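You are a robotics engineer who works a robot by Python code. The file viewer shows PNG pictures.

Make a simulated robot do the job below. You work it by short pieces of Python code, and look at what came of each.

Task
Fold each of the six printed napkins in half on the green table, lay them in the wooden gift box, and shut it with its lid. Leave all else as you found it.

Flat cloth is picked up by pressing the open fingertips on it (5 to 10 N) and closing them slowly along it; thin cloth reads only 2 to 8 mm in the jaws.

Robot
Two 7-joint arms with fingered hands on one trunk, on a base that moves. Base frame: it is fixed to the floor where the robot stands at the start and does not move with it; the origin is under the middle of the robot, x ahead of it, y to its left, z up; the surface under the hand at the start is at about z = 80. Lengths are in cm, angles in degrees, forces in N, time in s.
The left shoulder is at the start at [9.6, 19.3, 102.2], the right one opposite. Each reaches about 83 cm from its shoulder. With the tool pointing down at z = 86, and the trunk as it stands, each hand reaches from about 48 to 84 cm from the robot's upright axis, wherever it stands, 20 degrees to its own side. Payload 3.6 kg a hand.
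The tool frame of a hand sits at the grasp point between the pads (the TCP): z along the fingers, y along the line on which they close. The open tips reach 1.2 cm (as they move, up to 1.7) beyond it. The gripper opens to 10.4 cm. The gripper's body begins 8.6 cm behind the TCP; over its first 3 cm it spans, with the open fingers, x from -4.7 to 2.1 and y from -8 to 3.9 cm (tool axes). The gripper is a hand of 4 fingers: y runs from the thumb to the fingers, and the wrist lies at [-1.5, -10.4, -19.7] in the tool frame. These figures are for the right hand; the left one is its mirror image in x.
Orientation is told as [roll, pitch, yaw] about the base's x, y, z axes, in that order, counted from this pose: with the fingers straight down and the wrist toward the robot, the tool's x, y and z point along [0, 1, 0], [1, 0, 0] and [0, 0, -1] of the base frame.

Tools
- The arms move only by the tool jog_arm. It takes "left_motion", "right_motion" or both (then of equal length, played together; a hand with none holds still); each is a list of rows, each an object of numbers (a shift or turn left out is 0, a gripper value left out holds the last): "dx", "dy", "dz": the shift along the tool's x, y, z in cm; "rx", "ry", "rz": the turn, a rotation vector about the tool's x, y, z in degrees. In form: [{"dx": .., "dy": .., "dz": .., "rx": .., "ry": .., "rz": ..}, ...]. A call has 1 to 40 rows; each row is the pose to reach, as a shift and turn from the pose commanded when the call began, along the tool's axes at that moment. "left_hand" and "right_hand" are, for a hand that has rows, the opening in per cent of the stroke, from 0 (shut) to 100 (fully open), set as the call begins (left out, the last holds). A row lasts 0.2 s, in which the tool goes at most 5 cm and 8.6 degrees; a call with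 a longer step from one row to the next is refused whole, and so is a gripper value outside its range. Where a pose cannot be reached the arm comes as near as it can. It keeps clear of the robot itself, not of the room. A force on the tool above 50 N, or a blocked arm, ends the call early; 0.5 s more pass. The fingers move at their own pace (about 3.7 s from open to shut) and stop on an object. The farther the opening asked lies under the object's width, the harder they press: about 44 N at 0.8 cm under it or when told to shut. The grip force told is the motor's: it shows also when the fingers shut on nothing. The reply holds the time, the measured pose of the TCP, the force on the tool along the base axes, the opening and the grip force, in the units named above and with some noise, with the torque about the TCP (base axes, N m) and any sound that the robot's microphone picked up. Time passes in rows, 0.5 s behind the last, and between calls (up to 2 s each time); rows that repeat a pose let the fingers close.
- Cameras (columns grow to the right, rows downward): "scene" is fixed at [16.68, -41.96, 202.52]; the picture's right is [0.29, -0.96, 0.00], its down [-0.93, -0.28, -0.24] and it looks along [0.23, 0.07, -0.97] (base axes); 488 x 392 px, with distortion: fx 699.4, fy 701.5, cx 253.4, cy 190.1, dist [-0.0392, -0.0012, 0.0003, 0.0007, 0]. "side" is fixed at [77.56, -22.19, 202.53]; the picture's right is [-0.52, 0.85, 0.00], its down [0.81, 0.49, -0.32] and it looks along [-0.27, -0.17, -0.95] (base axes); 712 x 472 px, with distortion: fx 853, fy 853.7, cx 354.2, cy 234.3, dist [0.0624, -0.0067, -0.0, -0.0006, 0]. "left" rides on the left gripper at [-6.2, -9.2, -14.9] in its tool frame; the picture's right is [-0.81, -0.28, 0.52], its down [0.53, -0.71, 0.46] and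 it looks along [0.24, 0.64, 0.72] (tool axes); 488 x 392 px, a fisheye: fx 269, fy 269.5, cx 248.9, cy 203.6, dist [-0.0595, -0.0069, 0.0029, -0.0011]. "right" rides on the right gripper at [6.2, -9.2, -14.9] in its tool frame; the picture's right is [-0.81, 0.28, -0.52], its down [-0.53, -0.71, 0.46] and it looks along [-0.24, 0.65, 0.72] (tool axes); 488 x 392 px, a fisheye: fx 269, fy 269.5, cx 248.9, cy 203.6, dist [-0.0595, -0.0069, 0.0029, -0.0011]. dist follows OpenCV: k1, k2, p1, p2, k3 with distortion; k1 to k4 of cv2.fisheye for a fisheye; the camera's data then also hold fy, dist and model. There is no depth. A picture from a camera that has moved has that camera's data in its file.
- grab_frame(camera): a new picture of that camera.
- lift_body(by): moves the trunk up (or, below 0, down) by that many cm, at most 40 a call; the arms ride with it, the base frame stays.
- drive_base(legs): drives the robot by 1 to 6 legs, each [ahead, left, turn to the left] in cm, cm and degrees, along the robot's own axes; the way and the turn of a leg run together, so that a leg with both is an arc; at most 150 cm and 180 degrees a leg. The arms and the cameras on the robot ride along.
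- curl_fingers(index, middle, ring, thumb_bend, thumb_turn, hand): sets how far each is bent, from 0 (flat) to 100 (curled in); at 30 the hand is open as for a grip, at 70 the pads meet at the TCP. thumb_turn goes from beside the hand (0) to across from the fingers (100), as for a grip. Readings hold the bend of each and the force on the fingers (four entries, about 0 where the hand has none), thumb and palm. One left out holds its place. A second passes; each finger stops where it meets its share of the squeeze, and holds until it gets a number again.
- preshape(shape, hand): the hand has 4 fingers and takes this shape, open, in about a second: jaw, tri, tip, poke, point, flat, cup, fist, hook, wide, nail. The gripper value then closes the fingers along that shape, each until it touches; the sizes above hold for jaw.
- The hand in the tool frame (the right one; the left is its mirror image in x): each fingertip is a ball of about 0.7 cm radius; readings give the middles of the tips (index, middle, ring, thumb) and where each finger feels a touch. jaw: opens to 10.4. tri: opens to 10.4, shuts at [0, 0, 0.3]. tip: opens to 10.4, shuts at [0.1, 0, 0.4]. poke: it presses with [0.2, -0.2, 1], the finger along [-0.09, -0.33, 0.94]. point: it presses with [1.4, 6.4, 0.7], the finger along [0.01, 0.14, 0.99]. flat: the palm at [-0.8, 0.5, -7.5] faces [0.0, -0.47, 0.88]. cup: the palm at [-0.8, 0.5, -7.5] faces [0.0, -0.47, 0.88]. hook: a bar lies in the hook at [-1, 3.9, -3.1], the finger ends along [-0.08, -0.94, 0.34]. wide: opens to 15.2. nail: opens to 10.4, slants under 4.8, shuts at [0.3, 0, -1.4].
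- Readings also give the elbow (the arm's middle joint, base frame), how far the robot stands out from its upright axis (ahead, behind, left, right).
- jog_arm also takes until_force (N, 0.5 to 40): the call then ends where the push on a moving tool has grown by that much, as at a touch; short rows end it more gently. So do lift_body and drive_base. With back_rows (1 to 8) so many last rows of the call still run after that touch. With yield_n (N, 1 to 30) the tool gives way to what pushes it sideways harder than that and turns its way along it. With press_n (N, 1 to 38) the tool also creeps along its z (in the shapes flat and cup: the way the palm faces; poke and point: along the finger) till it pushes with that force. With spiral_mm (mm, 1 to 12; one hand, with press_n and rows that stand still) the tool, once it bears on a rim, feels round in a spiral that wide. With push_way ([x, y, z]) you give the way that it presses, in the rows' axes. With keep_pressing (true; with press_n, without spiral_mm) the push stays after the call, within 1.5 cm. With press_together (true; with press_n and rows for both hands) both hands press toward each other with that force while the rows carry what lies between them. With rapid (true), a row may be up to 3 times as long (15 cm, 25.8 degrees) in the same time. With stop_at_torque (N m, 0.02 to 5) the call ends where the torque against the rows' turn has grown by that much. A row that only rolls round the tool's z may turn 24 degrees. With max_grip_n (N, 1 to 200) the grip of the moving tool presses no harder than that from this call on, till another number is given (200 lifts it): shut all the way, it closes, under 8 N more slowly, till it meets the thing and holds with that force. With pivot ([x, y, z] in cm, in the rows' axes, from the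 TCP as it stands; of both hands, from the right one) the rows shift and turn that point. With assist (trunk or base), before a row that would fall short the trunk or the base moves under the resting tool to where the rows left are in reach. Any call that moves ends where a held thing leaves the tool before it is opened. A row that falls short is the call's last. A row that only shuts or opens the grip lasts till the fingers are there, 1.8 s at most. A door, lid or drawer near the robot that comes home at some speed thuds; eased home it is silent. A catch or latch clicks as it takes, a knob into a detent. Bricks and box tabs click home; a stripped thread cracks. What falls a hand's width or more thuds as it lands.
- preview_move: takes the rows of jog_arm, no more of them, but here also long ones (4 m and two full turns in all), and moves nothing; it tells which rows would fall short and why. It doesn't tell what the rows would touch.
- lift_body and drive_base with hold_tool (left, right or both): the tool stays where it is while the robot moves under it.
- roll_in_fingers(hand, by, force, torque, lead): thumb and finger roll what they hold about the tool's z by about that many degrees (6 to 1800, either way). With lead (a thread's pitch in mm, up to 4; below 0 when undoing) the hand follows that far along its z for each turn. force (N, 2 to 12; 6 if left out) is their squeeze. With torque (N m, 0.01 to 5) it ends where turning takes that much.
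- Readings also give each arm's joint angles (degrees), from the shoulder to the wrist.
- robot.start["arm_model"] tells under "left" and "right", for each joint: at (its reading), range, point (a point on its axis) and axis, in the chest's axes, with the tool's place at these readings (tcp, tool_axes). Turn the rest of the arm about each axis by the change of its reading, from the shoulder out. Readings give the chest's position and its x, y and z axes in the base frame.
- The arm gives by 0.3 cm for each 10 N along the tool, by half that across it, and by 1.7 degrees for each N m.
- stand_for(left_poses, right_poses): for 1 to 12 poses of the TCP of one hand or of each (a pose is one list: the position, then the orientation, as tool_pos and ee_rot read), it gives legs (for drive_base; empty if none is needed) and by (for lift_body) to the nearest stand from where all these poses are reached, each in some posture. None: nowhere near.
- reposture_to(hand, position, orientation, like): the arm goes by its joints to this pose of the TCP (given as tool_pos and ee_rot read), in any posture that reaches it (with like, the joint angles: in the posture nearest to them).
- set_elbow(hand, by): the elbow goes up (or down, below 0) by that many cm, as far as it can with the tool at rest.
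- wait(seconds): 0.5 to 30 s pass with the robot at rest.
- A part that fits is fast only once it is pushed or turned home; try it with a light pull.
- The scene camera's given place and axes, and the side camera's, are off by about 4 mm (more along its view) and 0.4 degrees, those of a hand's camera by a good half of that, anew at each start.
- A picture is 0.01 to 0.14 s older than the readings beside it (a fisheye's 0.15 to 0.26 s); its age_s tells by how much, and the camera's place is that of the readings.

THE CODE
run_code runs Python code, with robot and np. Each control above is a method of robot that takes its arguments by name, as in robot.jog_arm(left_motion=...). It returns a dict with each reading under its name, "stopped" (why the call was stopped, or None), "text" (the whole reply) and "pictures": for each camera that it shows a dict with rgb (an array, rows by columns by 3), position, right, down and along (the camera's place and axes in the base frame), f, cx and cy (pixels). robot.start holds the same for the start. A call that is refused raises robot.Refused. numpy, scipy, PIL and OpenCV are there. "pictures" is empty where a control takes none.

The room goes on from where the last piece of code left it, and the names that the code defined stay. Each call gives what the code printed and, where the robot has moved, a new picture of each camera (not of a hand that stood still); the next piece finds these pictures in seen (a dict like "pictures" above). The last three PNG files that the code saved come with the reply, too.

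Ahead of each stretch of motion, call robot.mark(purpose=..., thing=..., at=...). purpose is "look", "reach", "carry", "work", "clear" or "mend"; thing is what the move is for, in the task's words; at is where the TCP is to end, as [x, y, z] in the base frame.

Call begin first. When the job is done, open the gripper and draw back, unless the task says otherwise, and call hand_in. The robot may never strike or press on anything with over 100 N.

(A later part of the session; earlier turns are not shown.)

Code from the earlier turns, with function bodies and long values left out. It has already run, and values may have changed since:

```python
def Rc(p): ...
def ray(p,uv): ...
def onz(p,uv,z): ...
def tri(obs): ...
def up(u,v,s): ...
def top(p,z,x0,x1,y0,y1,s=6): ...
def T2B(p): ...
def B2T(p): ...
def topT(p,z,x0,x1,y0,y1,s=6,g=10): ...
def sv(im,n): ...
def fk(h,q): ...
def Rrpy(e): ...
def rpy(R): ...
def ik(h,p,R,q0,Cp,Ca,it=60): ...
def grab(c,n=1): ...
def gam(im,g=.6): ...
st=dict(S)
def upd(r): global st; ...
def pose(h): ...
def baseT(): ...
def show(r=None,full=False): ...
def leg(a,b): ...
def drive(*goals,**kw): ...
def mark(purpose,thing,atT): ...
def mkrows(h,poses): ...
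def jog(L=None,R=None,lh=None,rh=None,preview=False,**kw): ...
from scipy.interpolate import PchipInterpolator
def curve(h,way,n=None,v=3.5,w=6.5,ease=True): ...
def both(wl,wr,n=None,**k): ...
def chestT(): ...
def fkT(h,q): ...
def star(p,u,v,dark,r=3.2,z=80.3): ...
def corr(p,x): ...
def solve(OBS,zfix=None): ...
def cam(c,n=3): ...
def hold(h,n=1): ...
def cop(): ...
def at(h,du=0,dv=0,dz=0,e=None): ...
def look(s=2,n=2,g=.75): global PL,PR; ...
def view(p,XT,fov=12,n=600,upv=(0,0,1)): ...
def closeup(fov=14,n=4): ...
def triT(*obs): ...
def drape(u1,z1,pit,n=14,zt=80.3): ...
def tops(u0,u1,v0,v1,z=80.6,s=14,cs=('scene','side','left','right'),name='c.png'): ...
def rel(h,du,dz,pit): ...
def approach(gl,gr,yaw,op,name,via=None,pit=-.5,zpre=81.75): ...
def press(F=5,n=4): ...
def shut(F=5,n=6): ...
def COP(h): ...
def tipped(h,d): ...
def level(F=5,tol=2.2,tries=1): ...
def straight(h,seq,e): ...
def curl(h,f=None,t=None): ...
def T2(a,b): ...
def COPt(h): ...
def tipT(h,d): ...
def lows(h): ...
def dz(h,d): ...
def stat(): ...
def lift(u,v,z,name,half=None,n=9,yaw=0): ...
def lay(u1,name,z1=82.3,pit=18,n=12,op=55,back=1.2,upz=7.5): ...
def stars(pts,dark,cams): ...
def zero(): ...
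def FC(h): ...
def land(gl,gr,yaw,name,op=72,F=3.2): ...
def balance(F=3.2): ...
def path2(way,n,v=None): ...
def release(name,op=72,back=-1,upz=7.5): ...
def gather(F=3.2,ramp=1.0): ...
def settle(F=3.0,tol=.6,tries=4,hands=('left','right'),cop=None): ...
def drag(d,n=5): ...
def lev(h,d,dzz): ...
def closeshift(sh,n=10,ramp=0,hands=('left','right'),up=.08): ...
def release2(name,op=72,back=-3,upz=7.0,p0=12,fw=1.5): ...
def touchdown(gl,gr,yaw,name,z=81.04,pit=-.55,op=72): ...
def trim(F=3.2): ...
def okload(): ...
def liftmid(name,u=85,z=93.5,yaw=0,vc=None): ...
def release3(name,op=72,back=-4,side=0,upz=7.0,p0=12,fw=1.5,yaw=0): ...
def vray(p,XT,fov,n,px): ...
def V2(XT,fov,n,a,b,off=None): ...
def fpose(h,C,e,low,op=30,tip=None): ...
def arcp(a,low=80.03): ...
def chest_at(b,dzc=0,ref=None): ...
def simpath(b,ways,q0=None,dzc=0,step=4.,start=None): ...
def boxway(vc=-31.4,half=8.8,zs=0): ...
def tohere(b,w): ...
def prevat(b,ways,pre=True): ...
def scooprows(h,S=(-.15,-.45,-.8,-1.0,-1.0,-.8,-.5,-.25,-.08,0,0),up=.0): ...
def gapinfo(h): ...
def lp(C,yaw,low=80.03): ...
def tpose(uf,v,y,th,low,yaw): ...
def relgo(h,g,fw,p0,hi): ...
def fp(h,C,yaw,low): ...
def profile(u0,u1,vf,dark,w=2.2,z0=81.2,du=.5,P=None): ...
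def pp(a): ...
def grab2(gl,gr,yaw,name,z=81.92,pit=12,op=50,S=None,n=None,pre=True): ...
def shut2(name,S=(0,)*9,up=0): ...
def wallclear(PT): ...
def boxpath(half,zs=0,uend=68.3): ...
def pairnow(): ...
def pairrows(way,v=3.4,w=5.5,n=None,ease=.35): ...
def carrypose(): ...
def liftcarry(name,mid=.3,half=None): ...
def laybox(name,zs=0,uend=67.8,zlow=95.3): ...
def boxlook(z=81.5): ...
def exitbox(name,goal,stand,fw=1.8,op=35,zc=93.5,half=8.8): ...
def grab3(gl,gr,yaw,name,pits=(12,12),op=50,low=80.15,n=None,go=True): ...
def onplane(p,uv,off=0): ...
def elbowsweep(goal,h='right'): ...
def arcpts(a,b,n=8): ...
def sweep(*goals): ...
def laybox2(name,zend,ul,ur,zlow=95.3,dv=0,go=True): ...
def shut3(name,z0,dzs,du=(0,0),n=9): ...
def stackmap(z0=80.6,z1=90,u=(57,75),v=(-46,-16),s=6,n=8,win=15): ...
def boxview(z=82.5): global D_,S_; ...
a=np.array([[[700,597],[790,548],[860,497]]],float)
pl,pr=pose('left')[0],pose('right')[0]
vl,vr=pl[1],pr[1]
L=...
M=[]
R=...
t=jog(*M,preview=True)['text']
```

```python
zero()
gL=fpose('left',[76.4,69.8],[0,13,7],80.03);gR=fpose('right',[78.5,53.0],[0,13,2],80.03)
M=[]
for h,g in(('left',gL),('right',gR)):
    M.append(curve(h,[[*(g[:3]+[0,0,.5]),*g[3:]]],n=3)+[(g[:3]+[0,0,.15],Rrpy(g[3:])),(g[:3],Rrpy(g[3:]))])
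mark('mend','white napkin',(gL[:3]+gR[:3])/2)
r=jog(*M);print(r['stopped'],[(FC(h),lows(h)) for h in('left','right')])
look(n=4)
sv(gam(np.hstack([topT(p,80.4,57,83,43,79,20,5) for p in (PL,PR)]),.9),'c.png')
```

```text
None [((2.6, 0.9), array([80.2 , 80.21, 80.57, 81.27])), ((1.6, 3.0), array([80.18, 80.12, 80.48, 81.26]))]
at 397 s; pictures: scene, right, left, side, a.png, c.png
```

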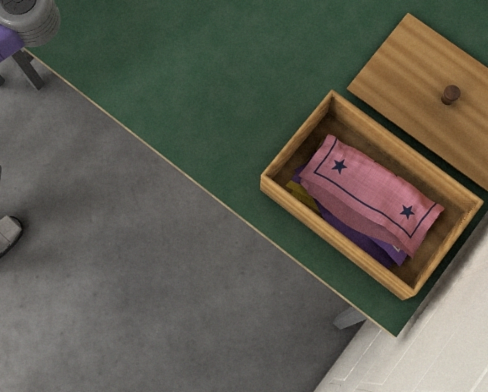

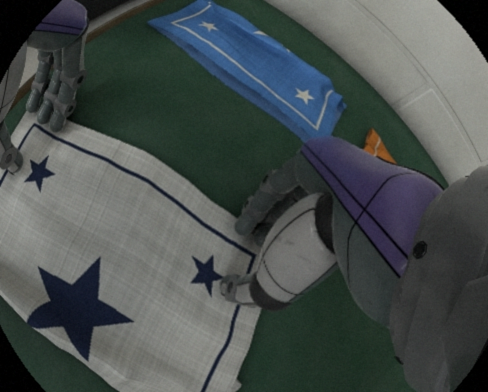

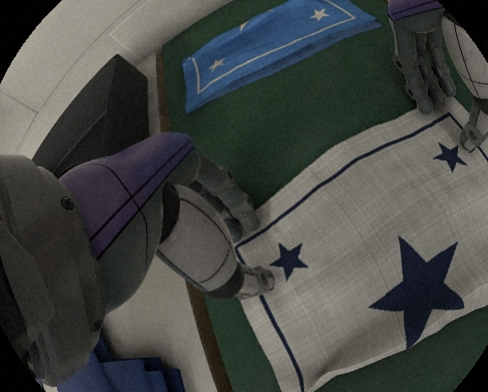

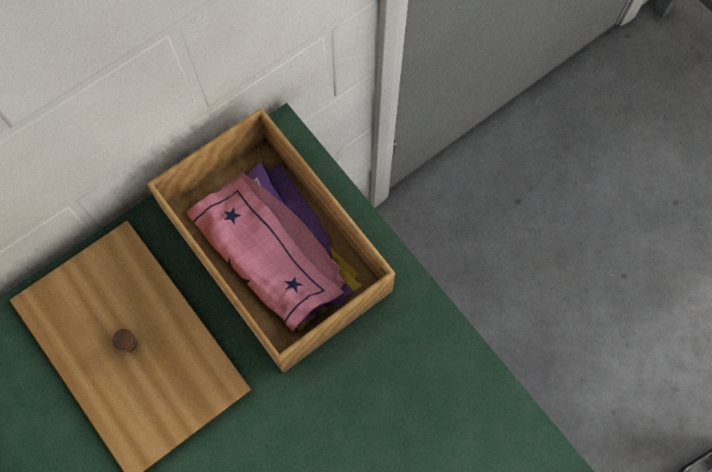

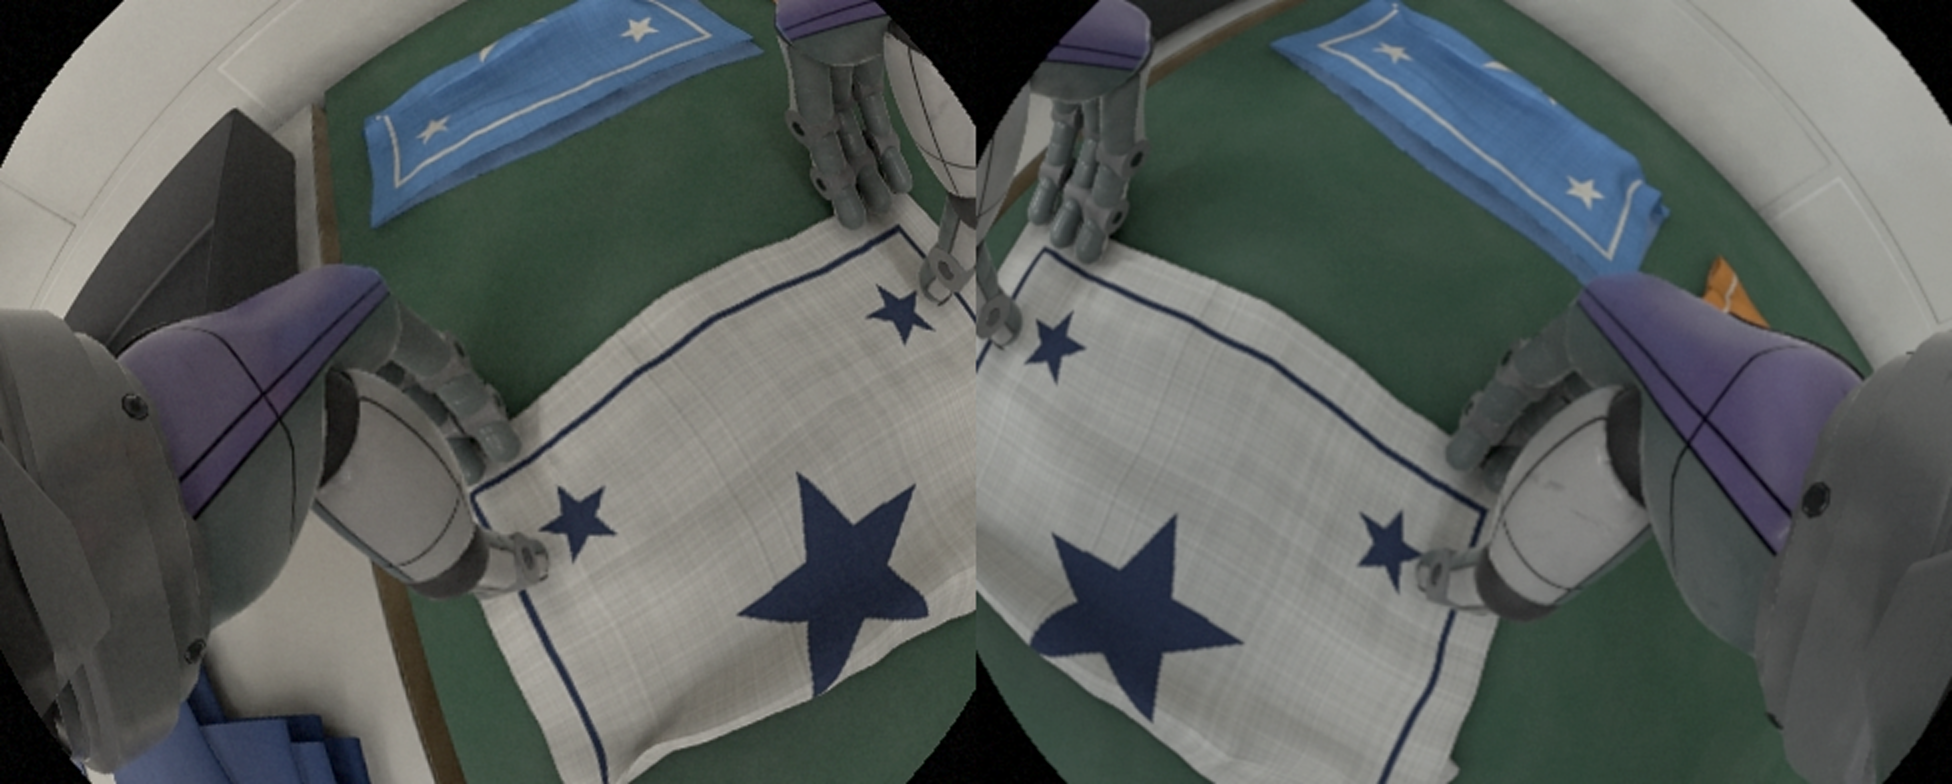

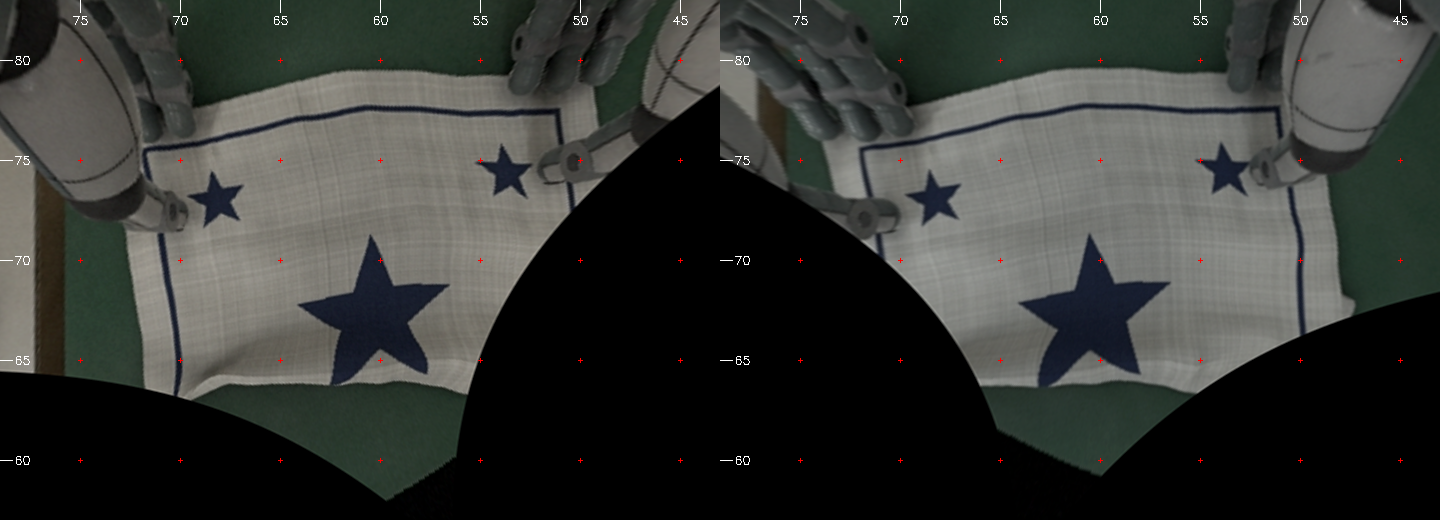

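```python
def tipT(h,i=0):
    p,R=pose(h);return p+R@np.array(st[h+'_fingertips'][i])
def pushrows(h,d,dyaw,n,dzz=0):
    p,R=pose(h);t=np.array(st[h+'_fingertips'][0]);C=p+R@t;e=rpy(R);out=[]
    k=np.arange(1,n+1)/n;k=k-.6*np.sin(2*np.pi*k)/(2*np.pi)
    for a in k:
        Q=Rrpy(e+[0,0,dyaw*a]);out.append((C+np.r_[np.array(d)*a,dzz]-Q@t,Q))
    return out
L=pushrows('left',(-2.6,-1.1),-7,7,-.02);R=pushrows('right',(-5.6,-.9),-7,7,-.06)
print(jog(L,R,preview=True)['text'][:30])
mark('mend','white napkin',(L[-1][0]+R[-1][0])/2)
r=jog(L,R);print(r['stopped'],[(FC(h),lows(h),tipT(h).round(1)) for h in('left','right')])
look(n=4)
sv(gam(np.hstack([topT(p,80.6,55,81,43,79,20,5) for p in (PL,PR)]),.9),'c.png')
```

```text
every row is in reach
left fin
None [((3.1, 3.0), array([80.24, 80.15, 80.52, 81.21]), array([73.8, 68.7, 80.9])), ((3.6, 1.6), array([80.1 , 80.08, 80.45, 81.2 ]), array([72.9, 52.1, 80.8]))]
at 398 s; pictures: scene, right, left, side, a.png, c.png
```

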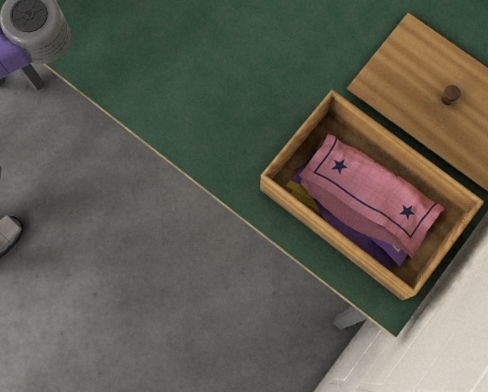

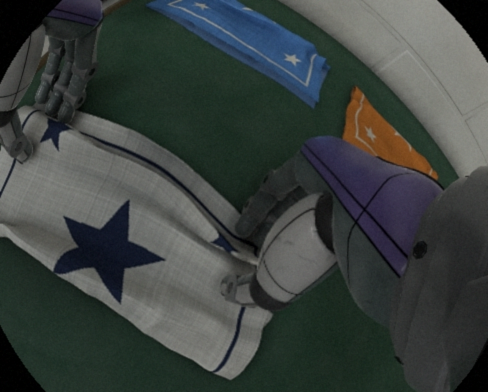

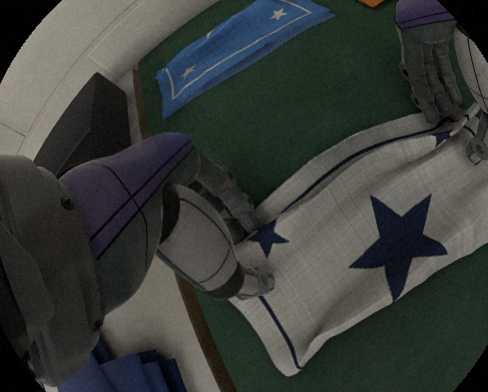

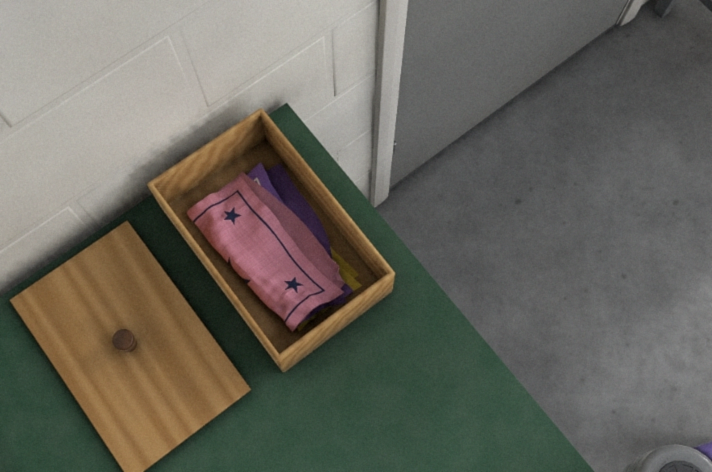

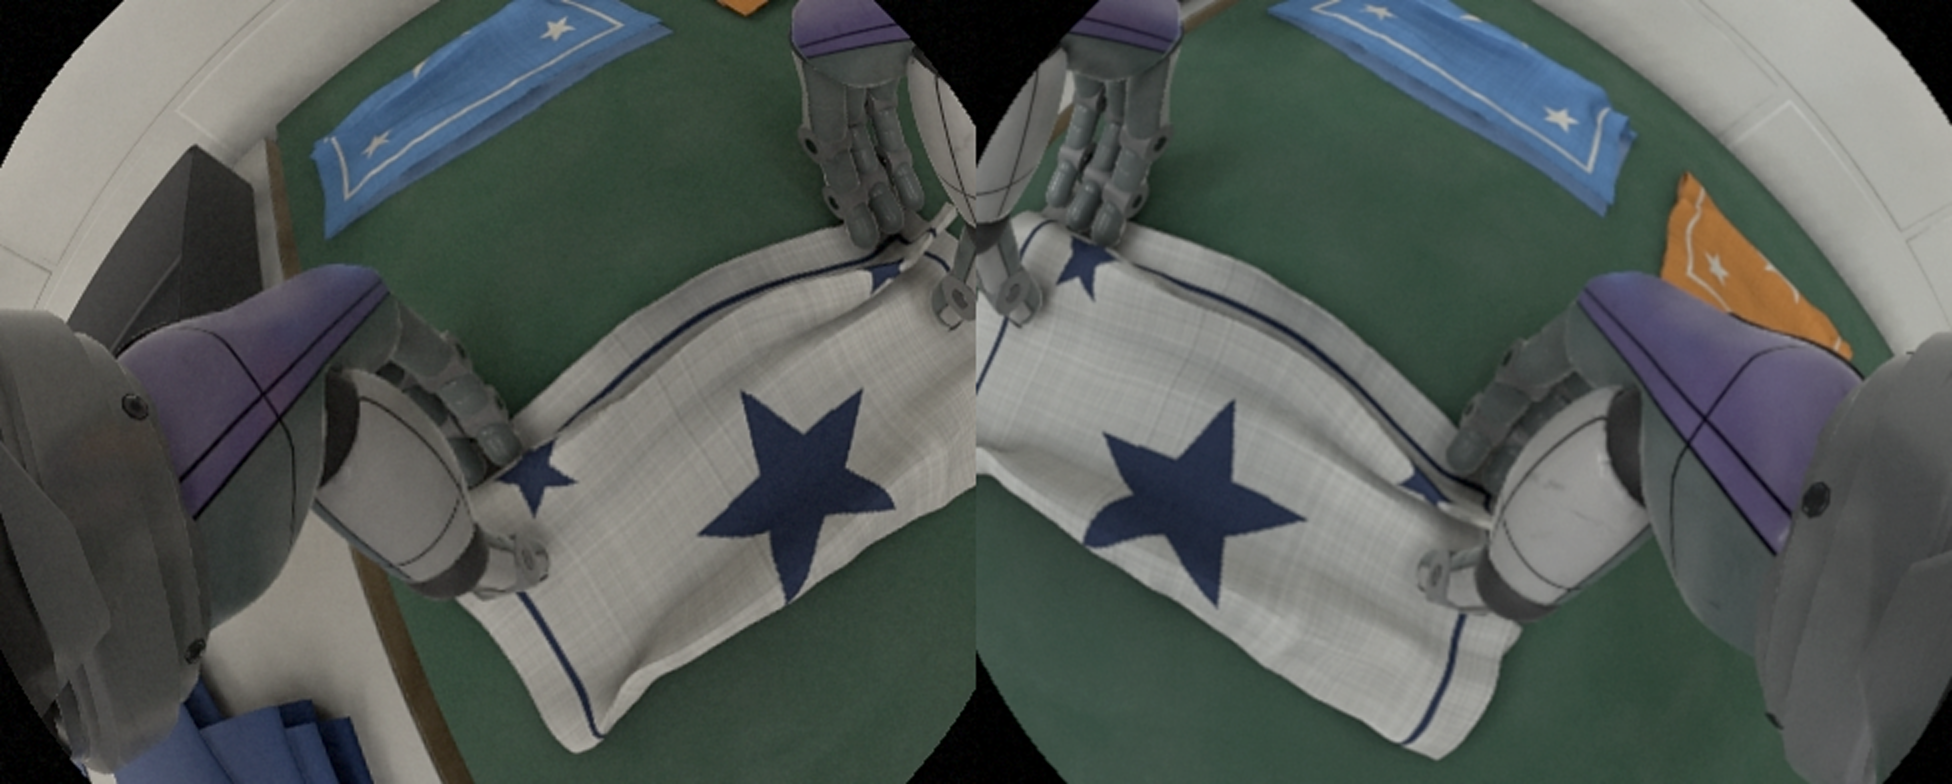

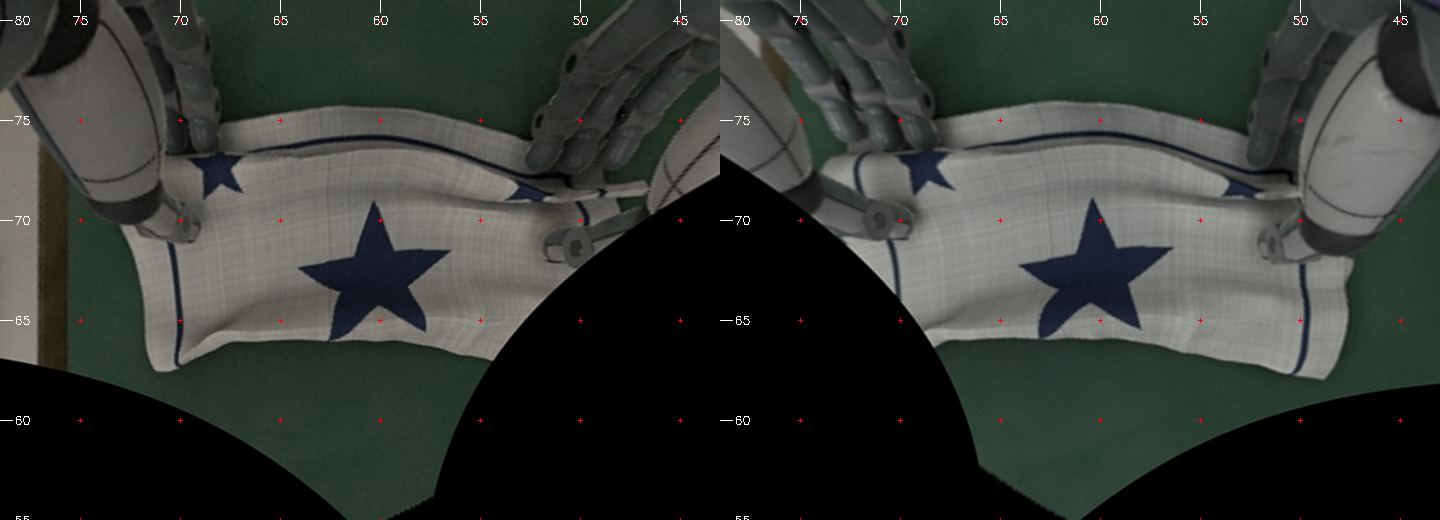

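```python
def tipT(h,d):
    p,R=pose(h);return (p,Rrpy(rpy(R)+[0,d,0]))
def tipC(h,i=0):
    p,R=pose(h);return p+R@np.array(st[h+'_fingertips'][i])
M=[[dz(h,d) for d in(0,-.04,-.1,-.17,-.23,-.27,-.28,-.28)] for h in('left','right')]
mark('mend','white napkin',(pose('left')[0]+pose('right')[0])/2)
r=jog(*M,lh=0,rh=0,max_grip_n=10)
print(r['stopped'],[(FC(h),gapinfo(h),lows(h)) for h in('left','right')])
for h in('left','right'): print(h,np.array(st[h+'_fingertips']).round(2).tolist(),pose(h)[0].round(1))
closeup(14)
```

```text
None [((2.3, 0.7), ([1.43, 1.44], -0.72, 0.0, 9.9), array([80.31, 80.14, 80.73, 80.49])), ((5.0, -1.3), ([1.47, 1.51], -1.06, 0.0, 10.5), array([80.32, 80.33, 80.84, 80.72]))]
left [[-0.58, 0.37, 0.4], [1.12, 0.49, 0.54], [2.71, -0.05, 0.05], [0.34, -0.72, 0.46]] [71.8 69.3 81.5]
right [[0.72, 0.26, 0.45], [-0.99, 0.01, 0.51], [-2.78, -0.04, 0.0], [0.07, -1.06, 0.35]] [70.7 51.8 81.5]
at 402 s; pictures: scene, right, left, side, a.png, b.png
```

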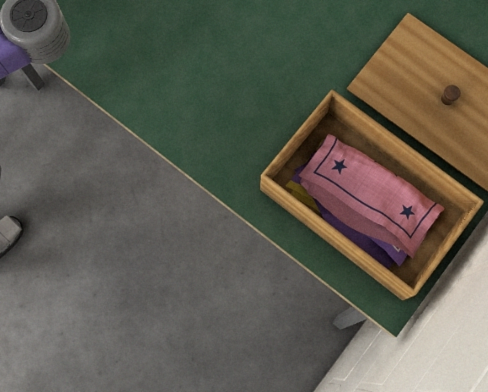

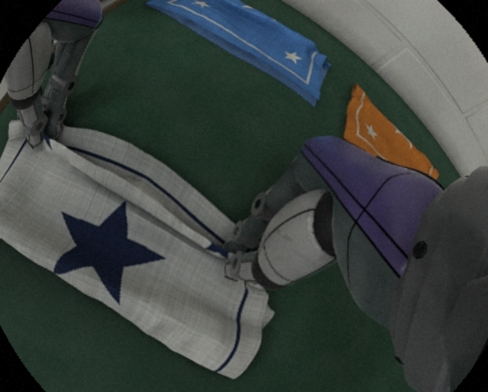

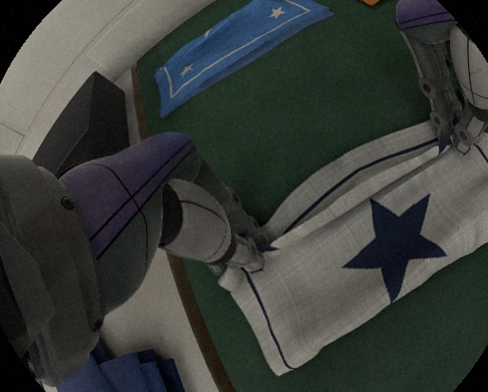

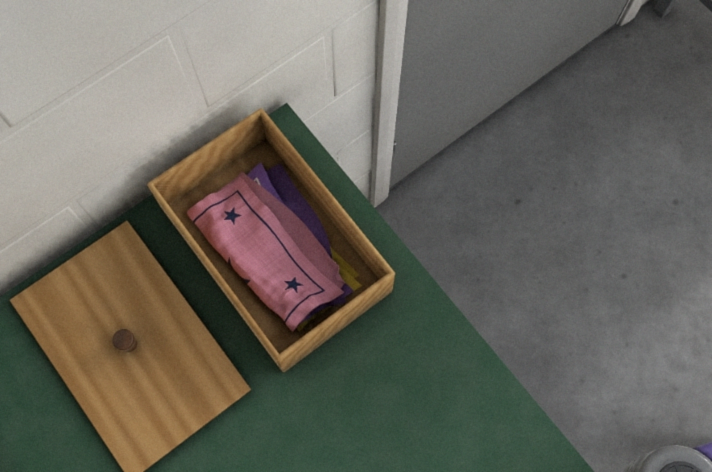

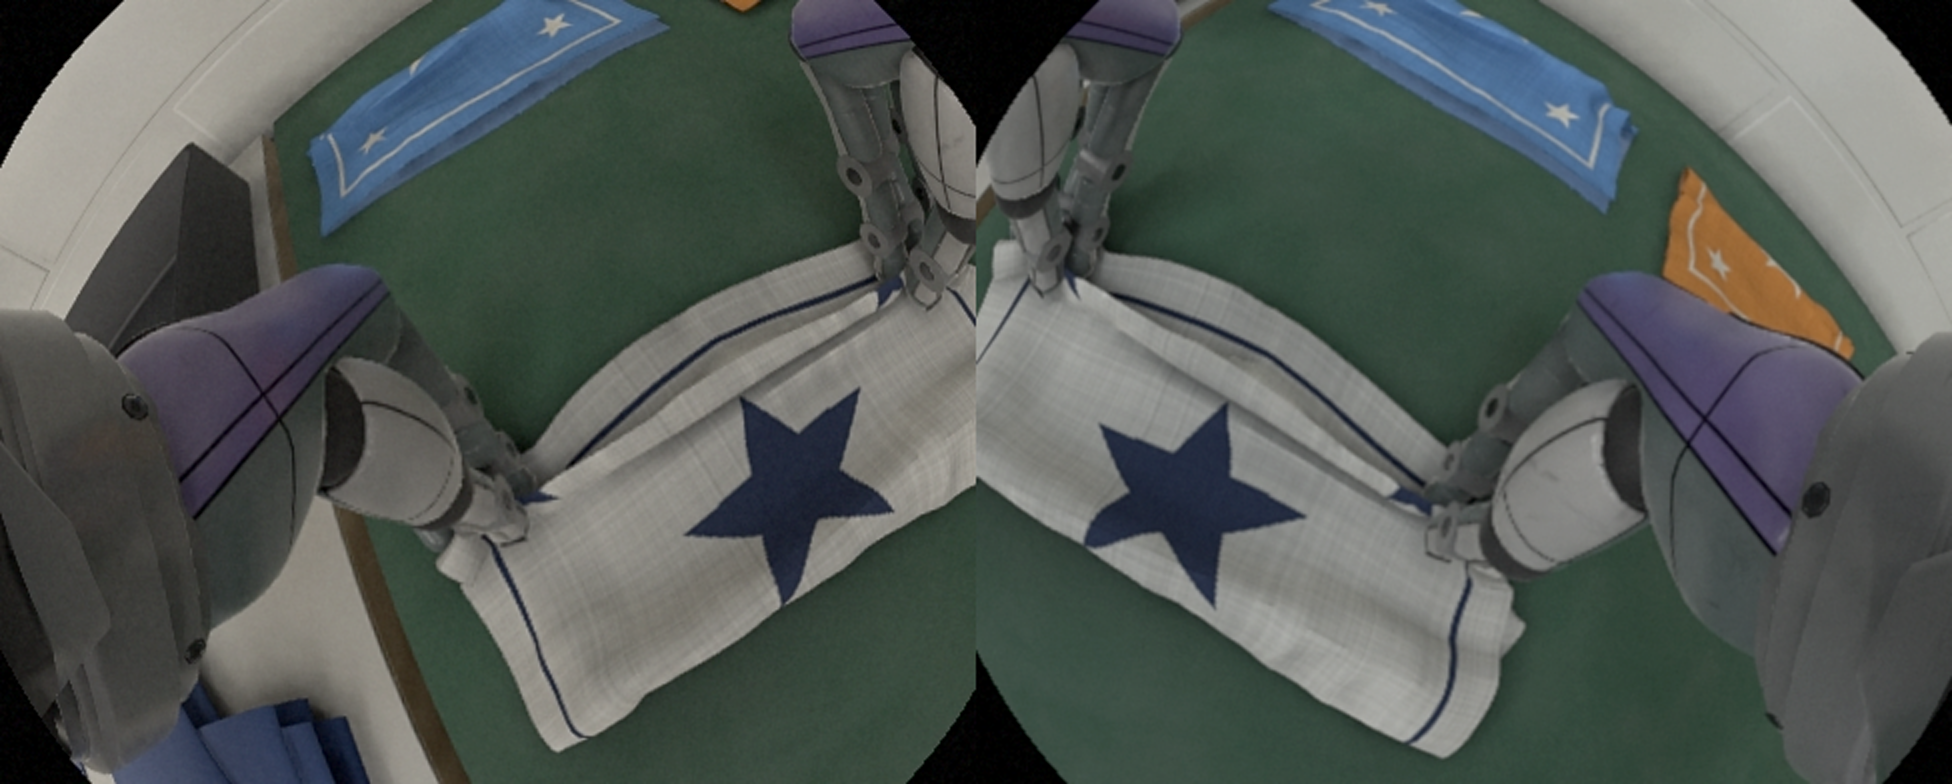

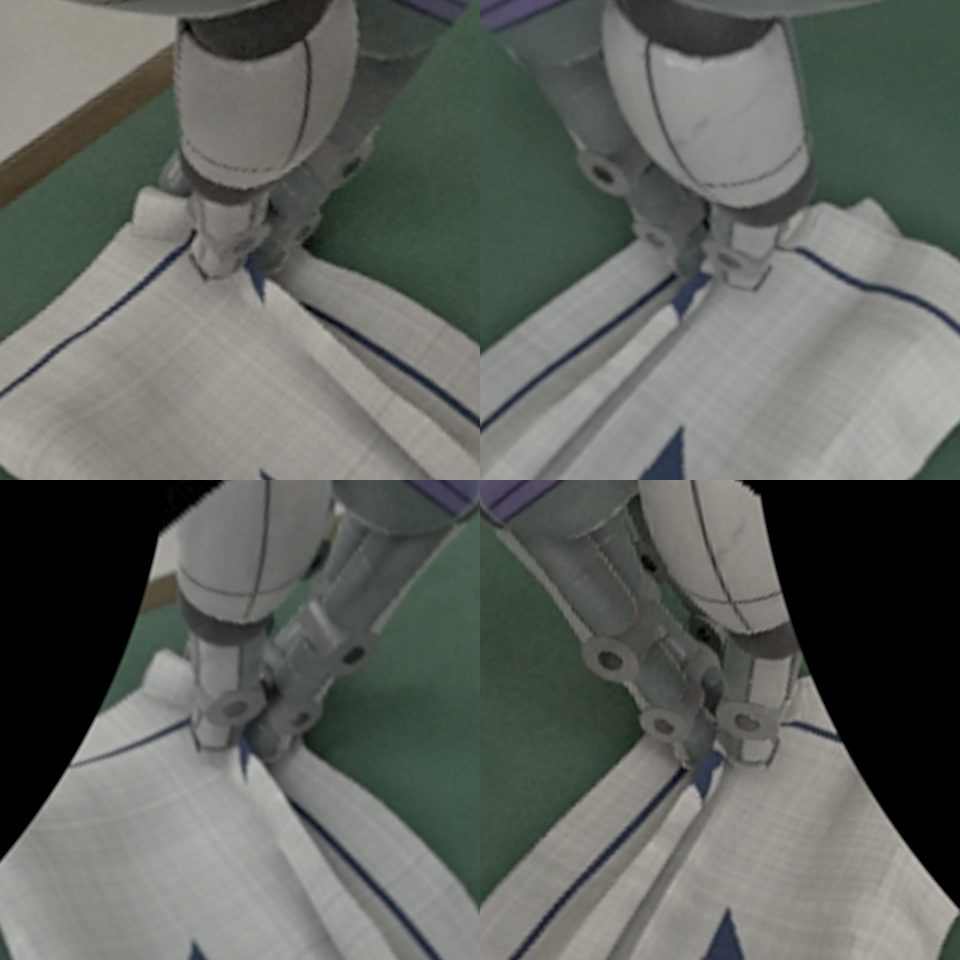

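```python
pl,pr=pose('left')[0],pose('right')[0];vl,vr=69.0,51.5
L,R=both([[71,pl[1],85,0,10,-1],[67,vl,93.5,0,4,0],[63.3,vl,101.3,0,0,0]],[[70,pr[1],84.6,0,10,-3],[66.7,vr,92.2,0,4,0],[63.3,vr,99.5,0,0,0]],n=11)
t=jog(L,R,preview=True)['text'];print(t[:30])
if t.startswith('every'):
    mark('mend','white napkin',[63.3,60.3,100.4])
    r=jog(L,R);print(r['stopped'],[(FC(h),gapinfo(h)) for h in('left','right')])
    look(n=3)
```

```text
every row is in reach
left fin
None [((0.0, -2.1), ([1.39, 1.44], -0.72, 0.0, 9.6)), ((0.2, -1.9), ([1.44, 1.47], -1.0, 0.0, 10.0))]
at 405 s; pictures: scene, right, left, side, a.png
```

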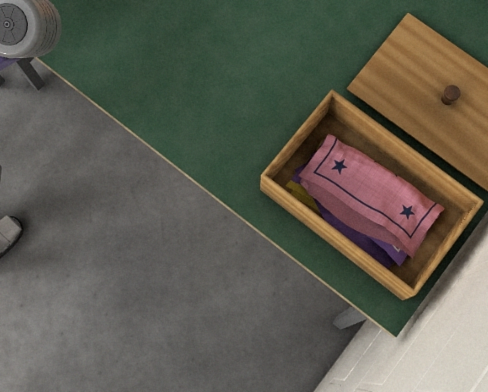

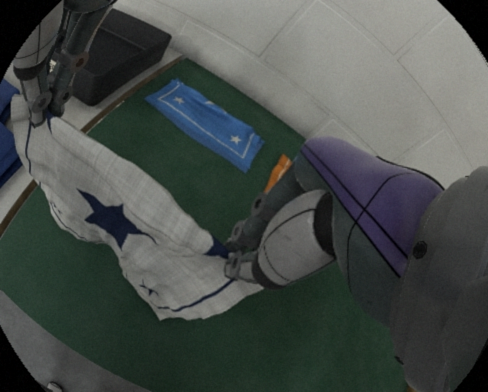

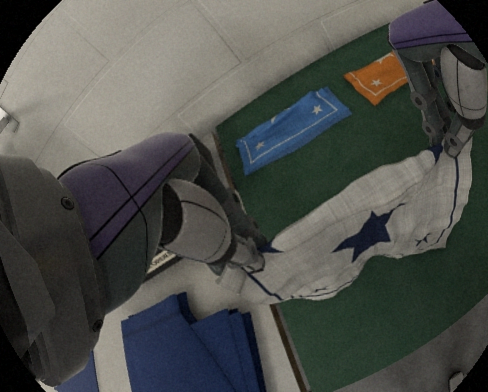

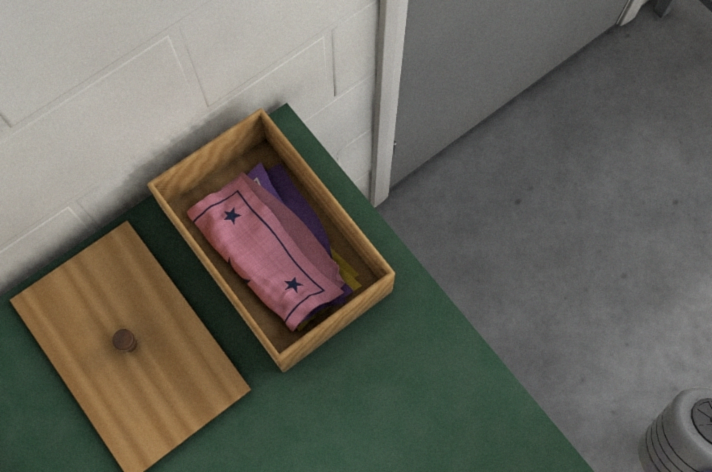

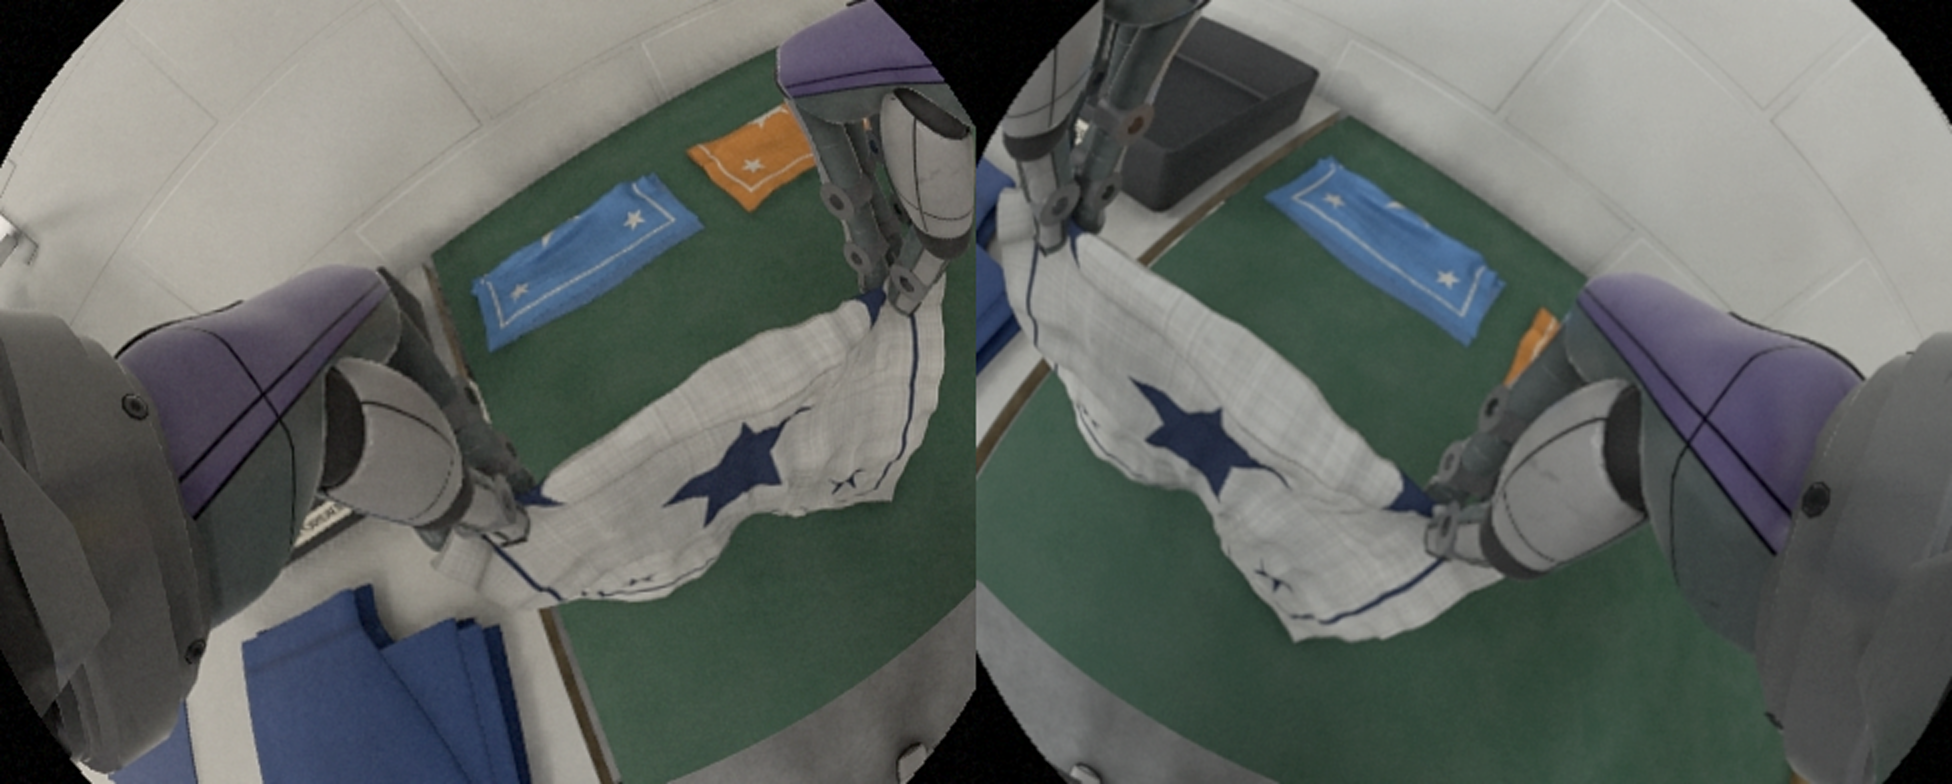

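```python
vl,vr=pose('left')[0][1],pose('right')[0][1]
L,R=both([[67.8,vl,98.3,0,1,0],[73.8,vl,94.0,0,3,0],[79,vl,87.8,0,5,0],[82.5,vl,81.8,0,6,0]],[[67.5,vr,96.7,0,1,0],[73,vr,92.7,0,3,0],[77.6,vr,87,0,5,0],[80.6,vr,81.8,0,6,0]],n=13)
t=jog(L,R,preview=True)['text'];print(t[:30])
if t.startswith('every'):
    mark('mend','white napkin',[81.5,60.3,81.8])
    r=jog(L,R);print(r['stopped'],[(FC(h),gapinfo(h)) for h in('left','right')])
    look(n=4)
    sv(gam(np.hstack([topT(p,80.4,60,90,43,79,20,5) for p in (PL,PR)]),.9),'c.png')
```

```text
every row is in reach
left fin
None [((1.0, 0.8), ([1.35, 1.44], -0.72, 0.0, 9.8)), ((0.4, -2.8), ([1.44, 1.47], -1.0, 0.0, 10.4))]
at 410 s; pictures: scene, right, left, side, a.png, c.png
```

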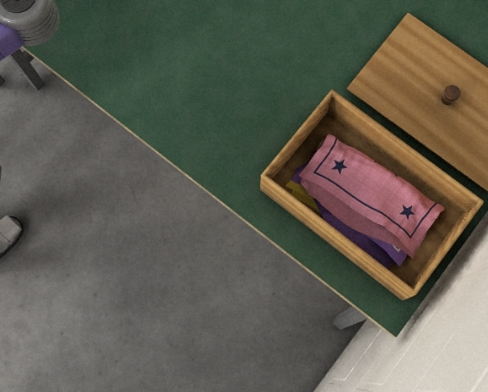

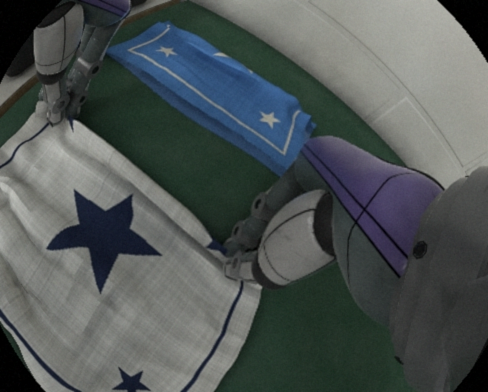

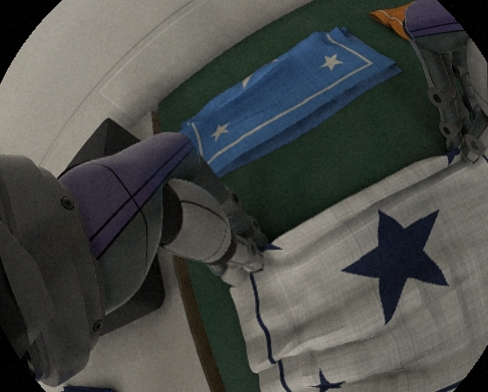

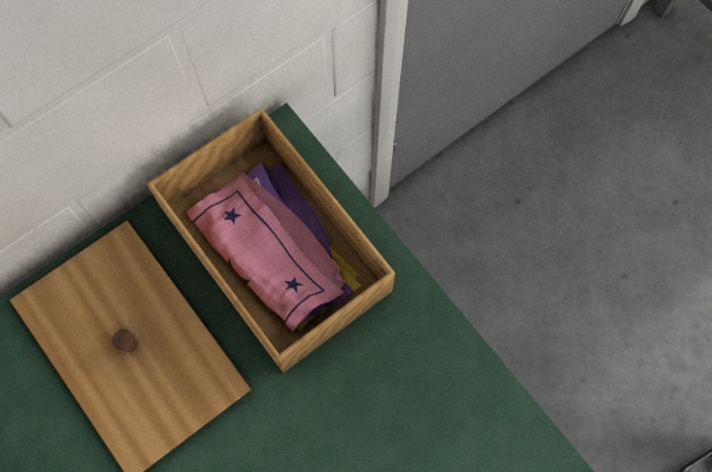

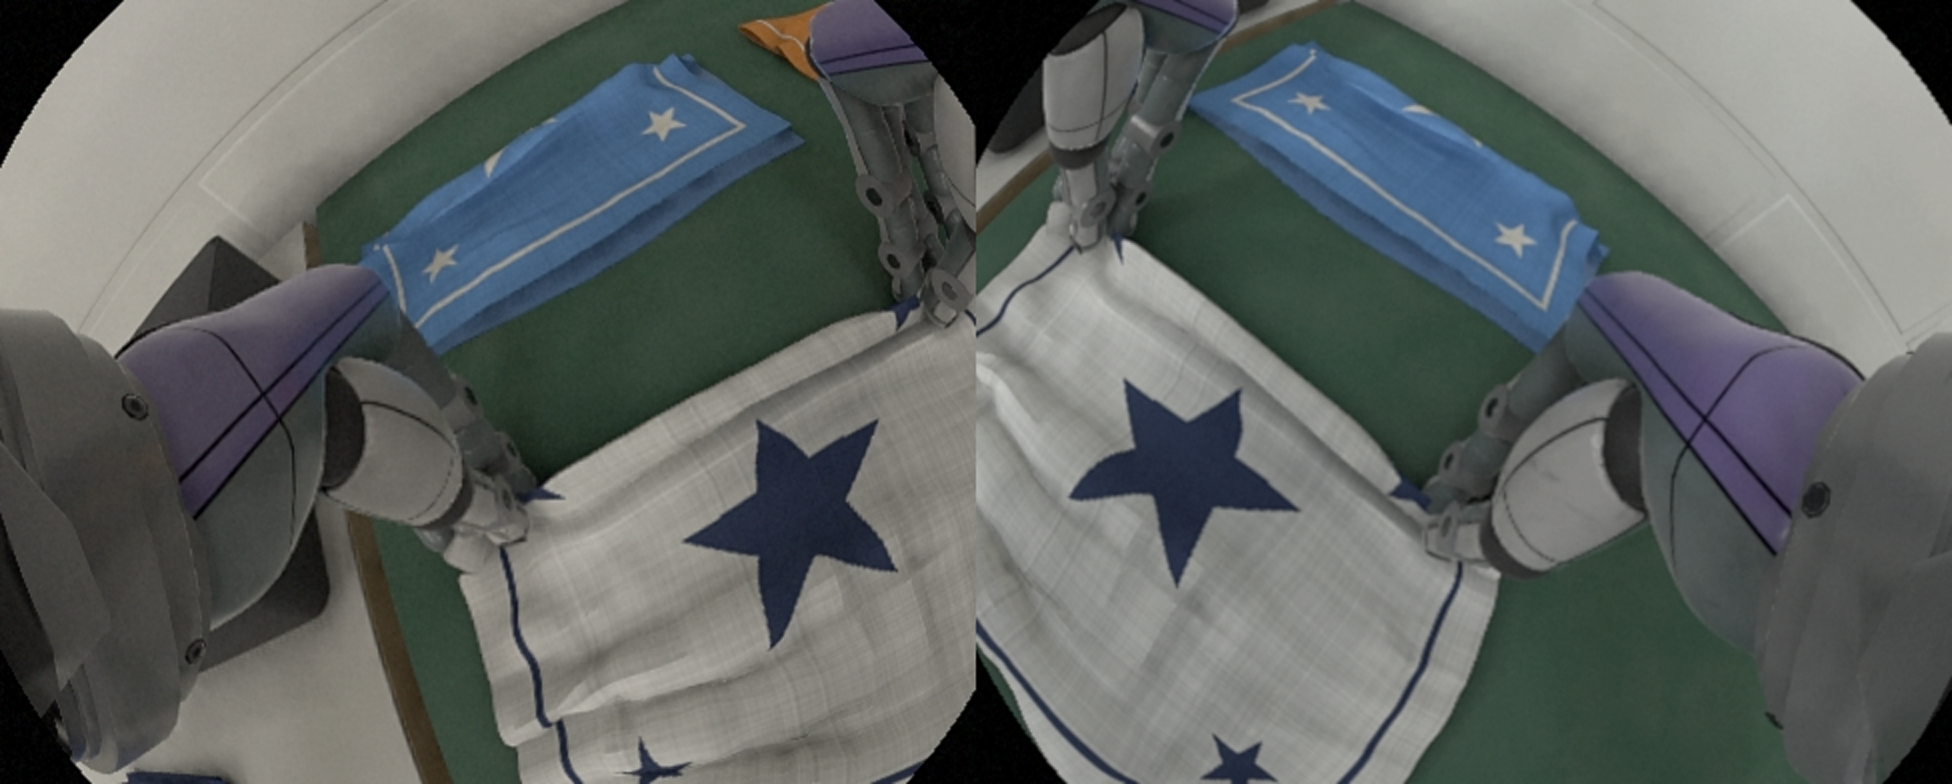

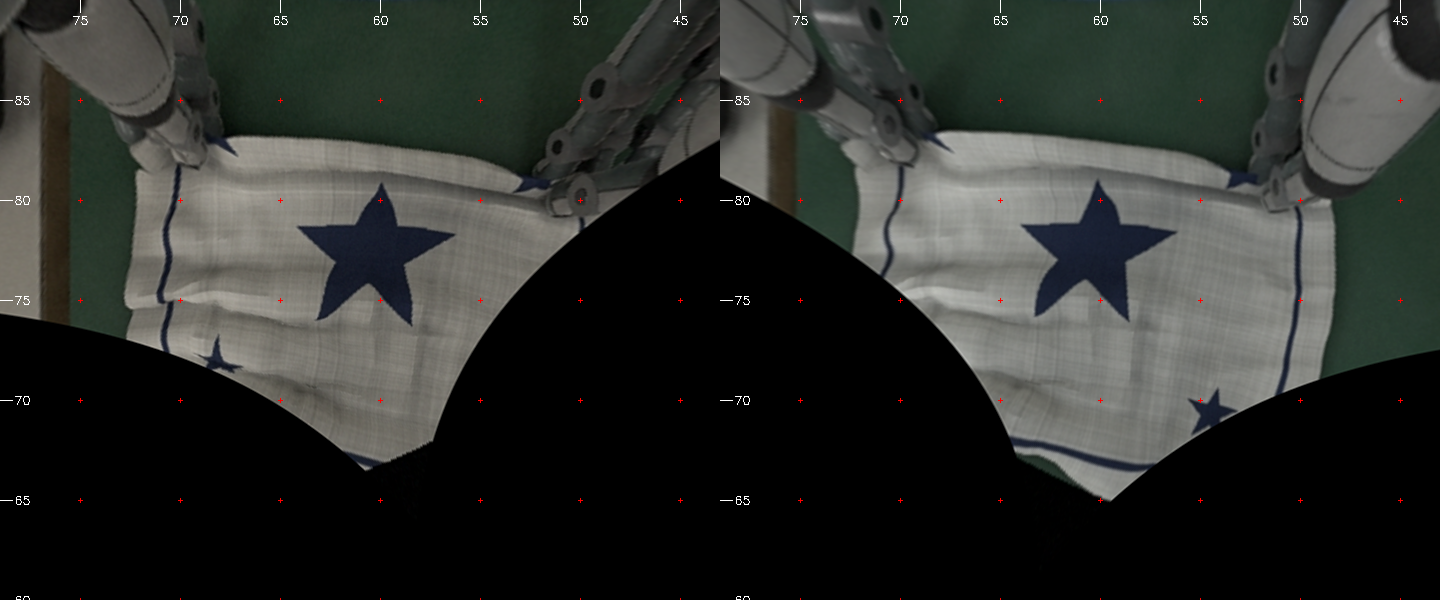

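```python
pl,pr=pose('left')[0],pose('right')[0]
L,R=both([[86.0,pl[1]-.15,82.0,0,6,-4]],[[82.8,pr[1]+.15,82.0,0,6,-4]],n=5)
mark('mend','white napkin',[84.4,60.3,82])
r=jog(L,R);print(r['stopped'],[(FC(h),gapinfo(h)) for h in('left','right')])
look(n=4)
sv(gam(np.hstack([topT(p,80.4,62,92,43,79,20,5) for p in (PL,PR)]),.9),'c.png')
```

```text
None [((-0.1, 2.7), ([1.35, 1.44], -0.72, 0.0, 9.7)), ((-0.1, -0.8), ([1.44, 1.47], -1.0, 0.0, 9.8))]
at 411 s; pictures: scene, right, left, side, a.png, c.png
```

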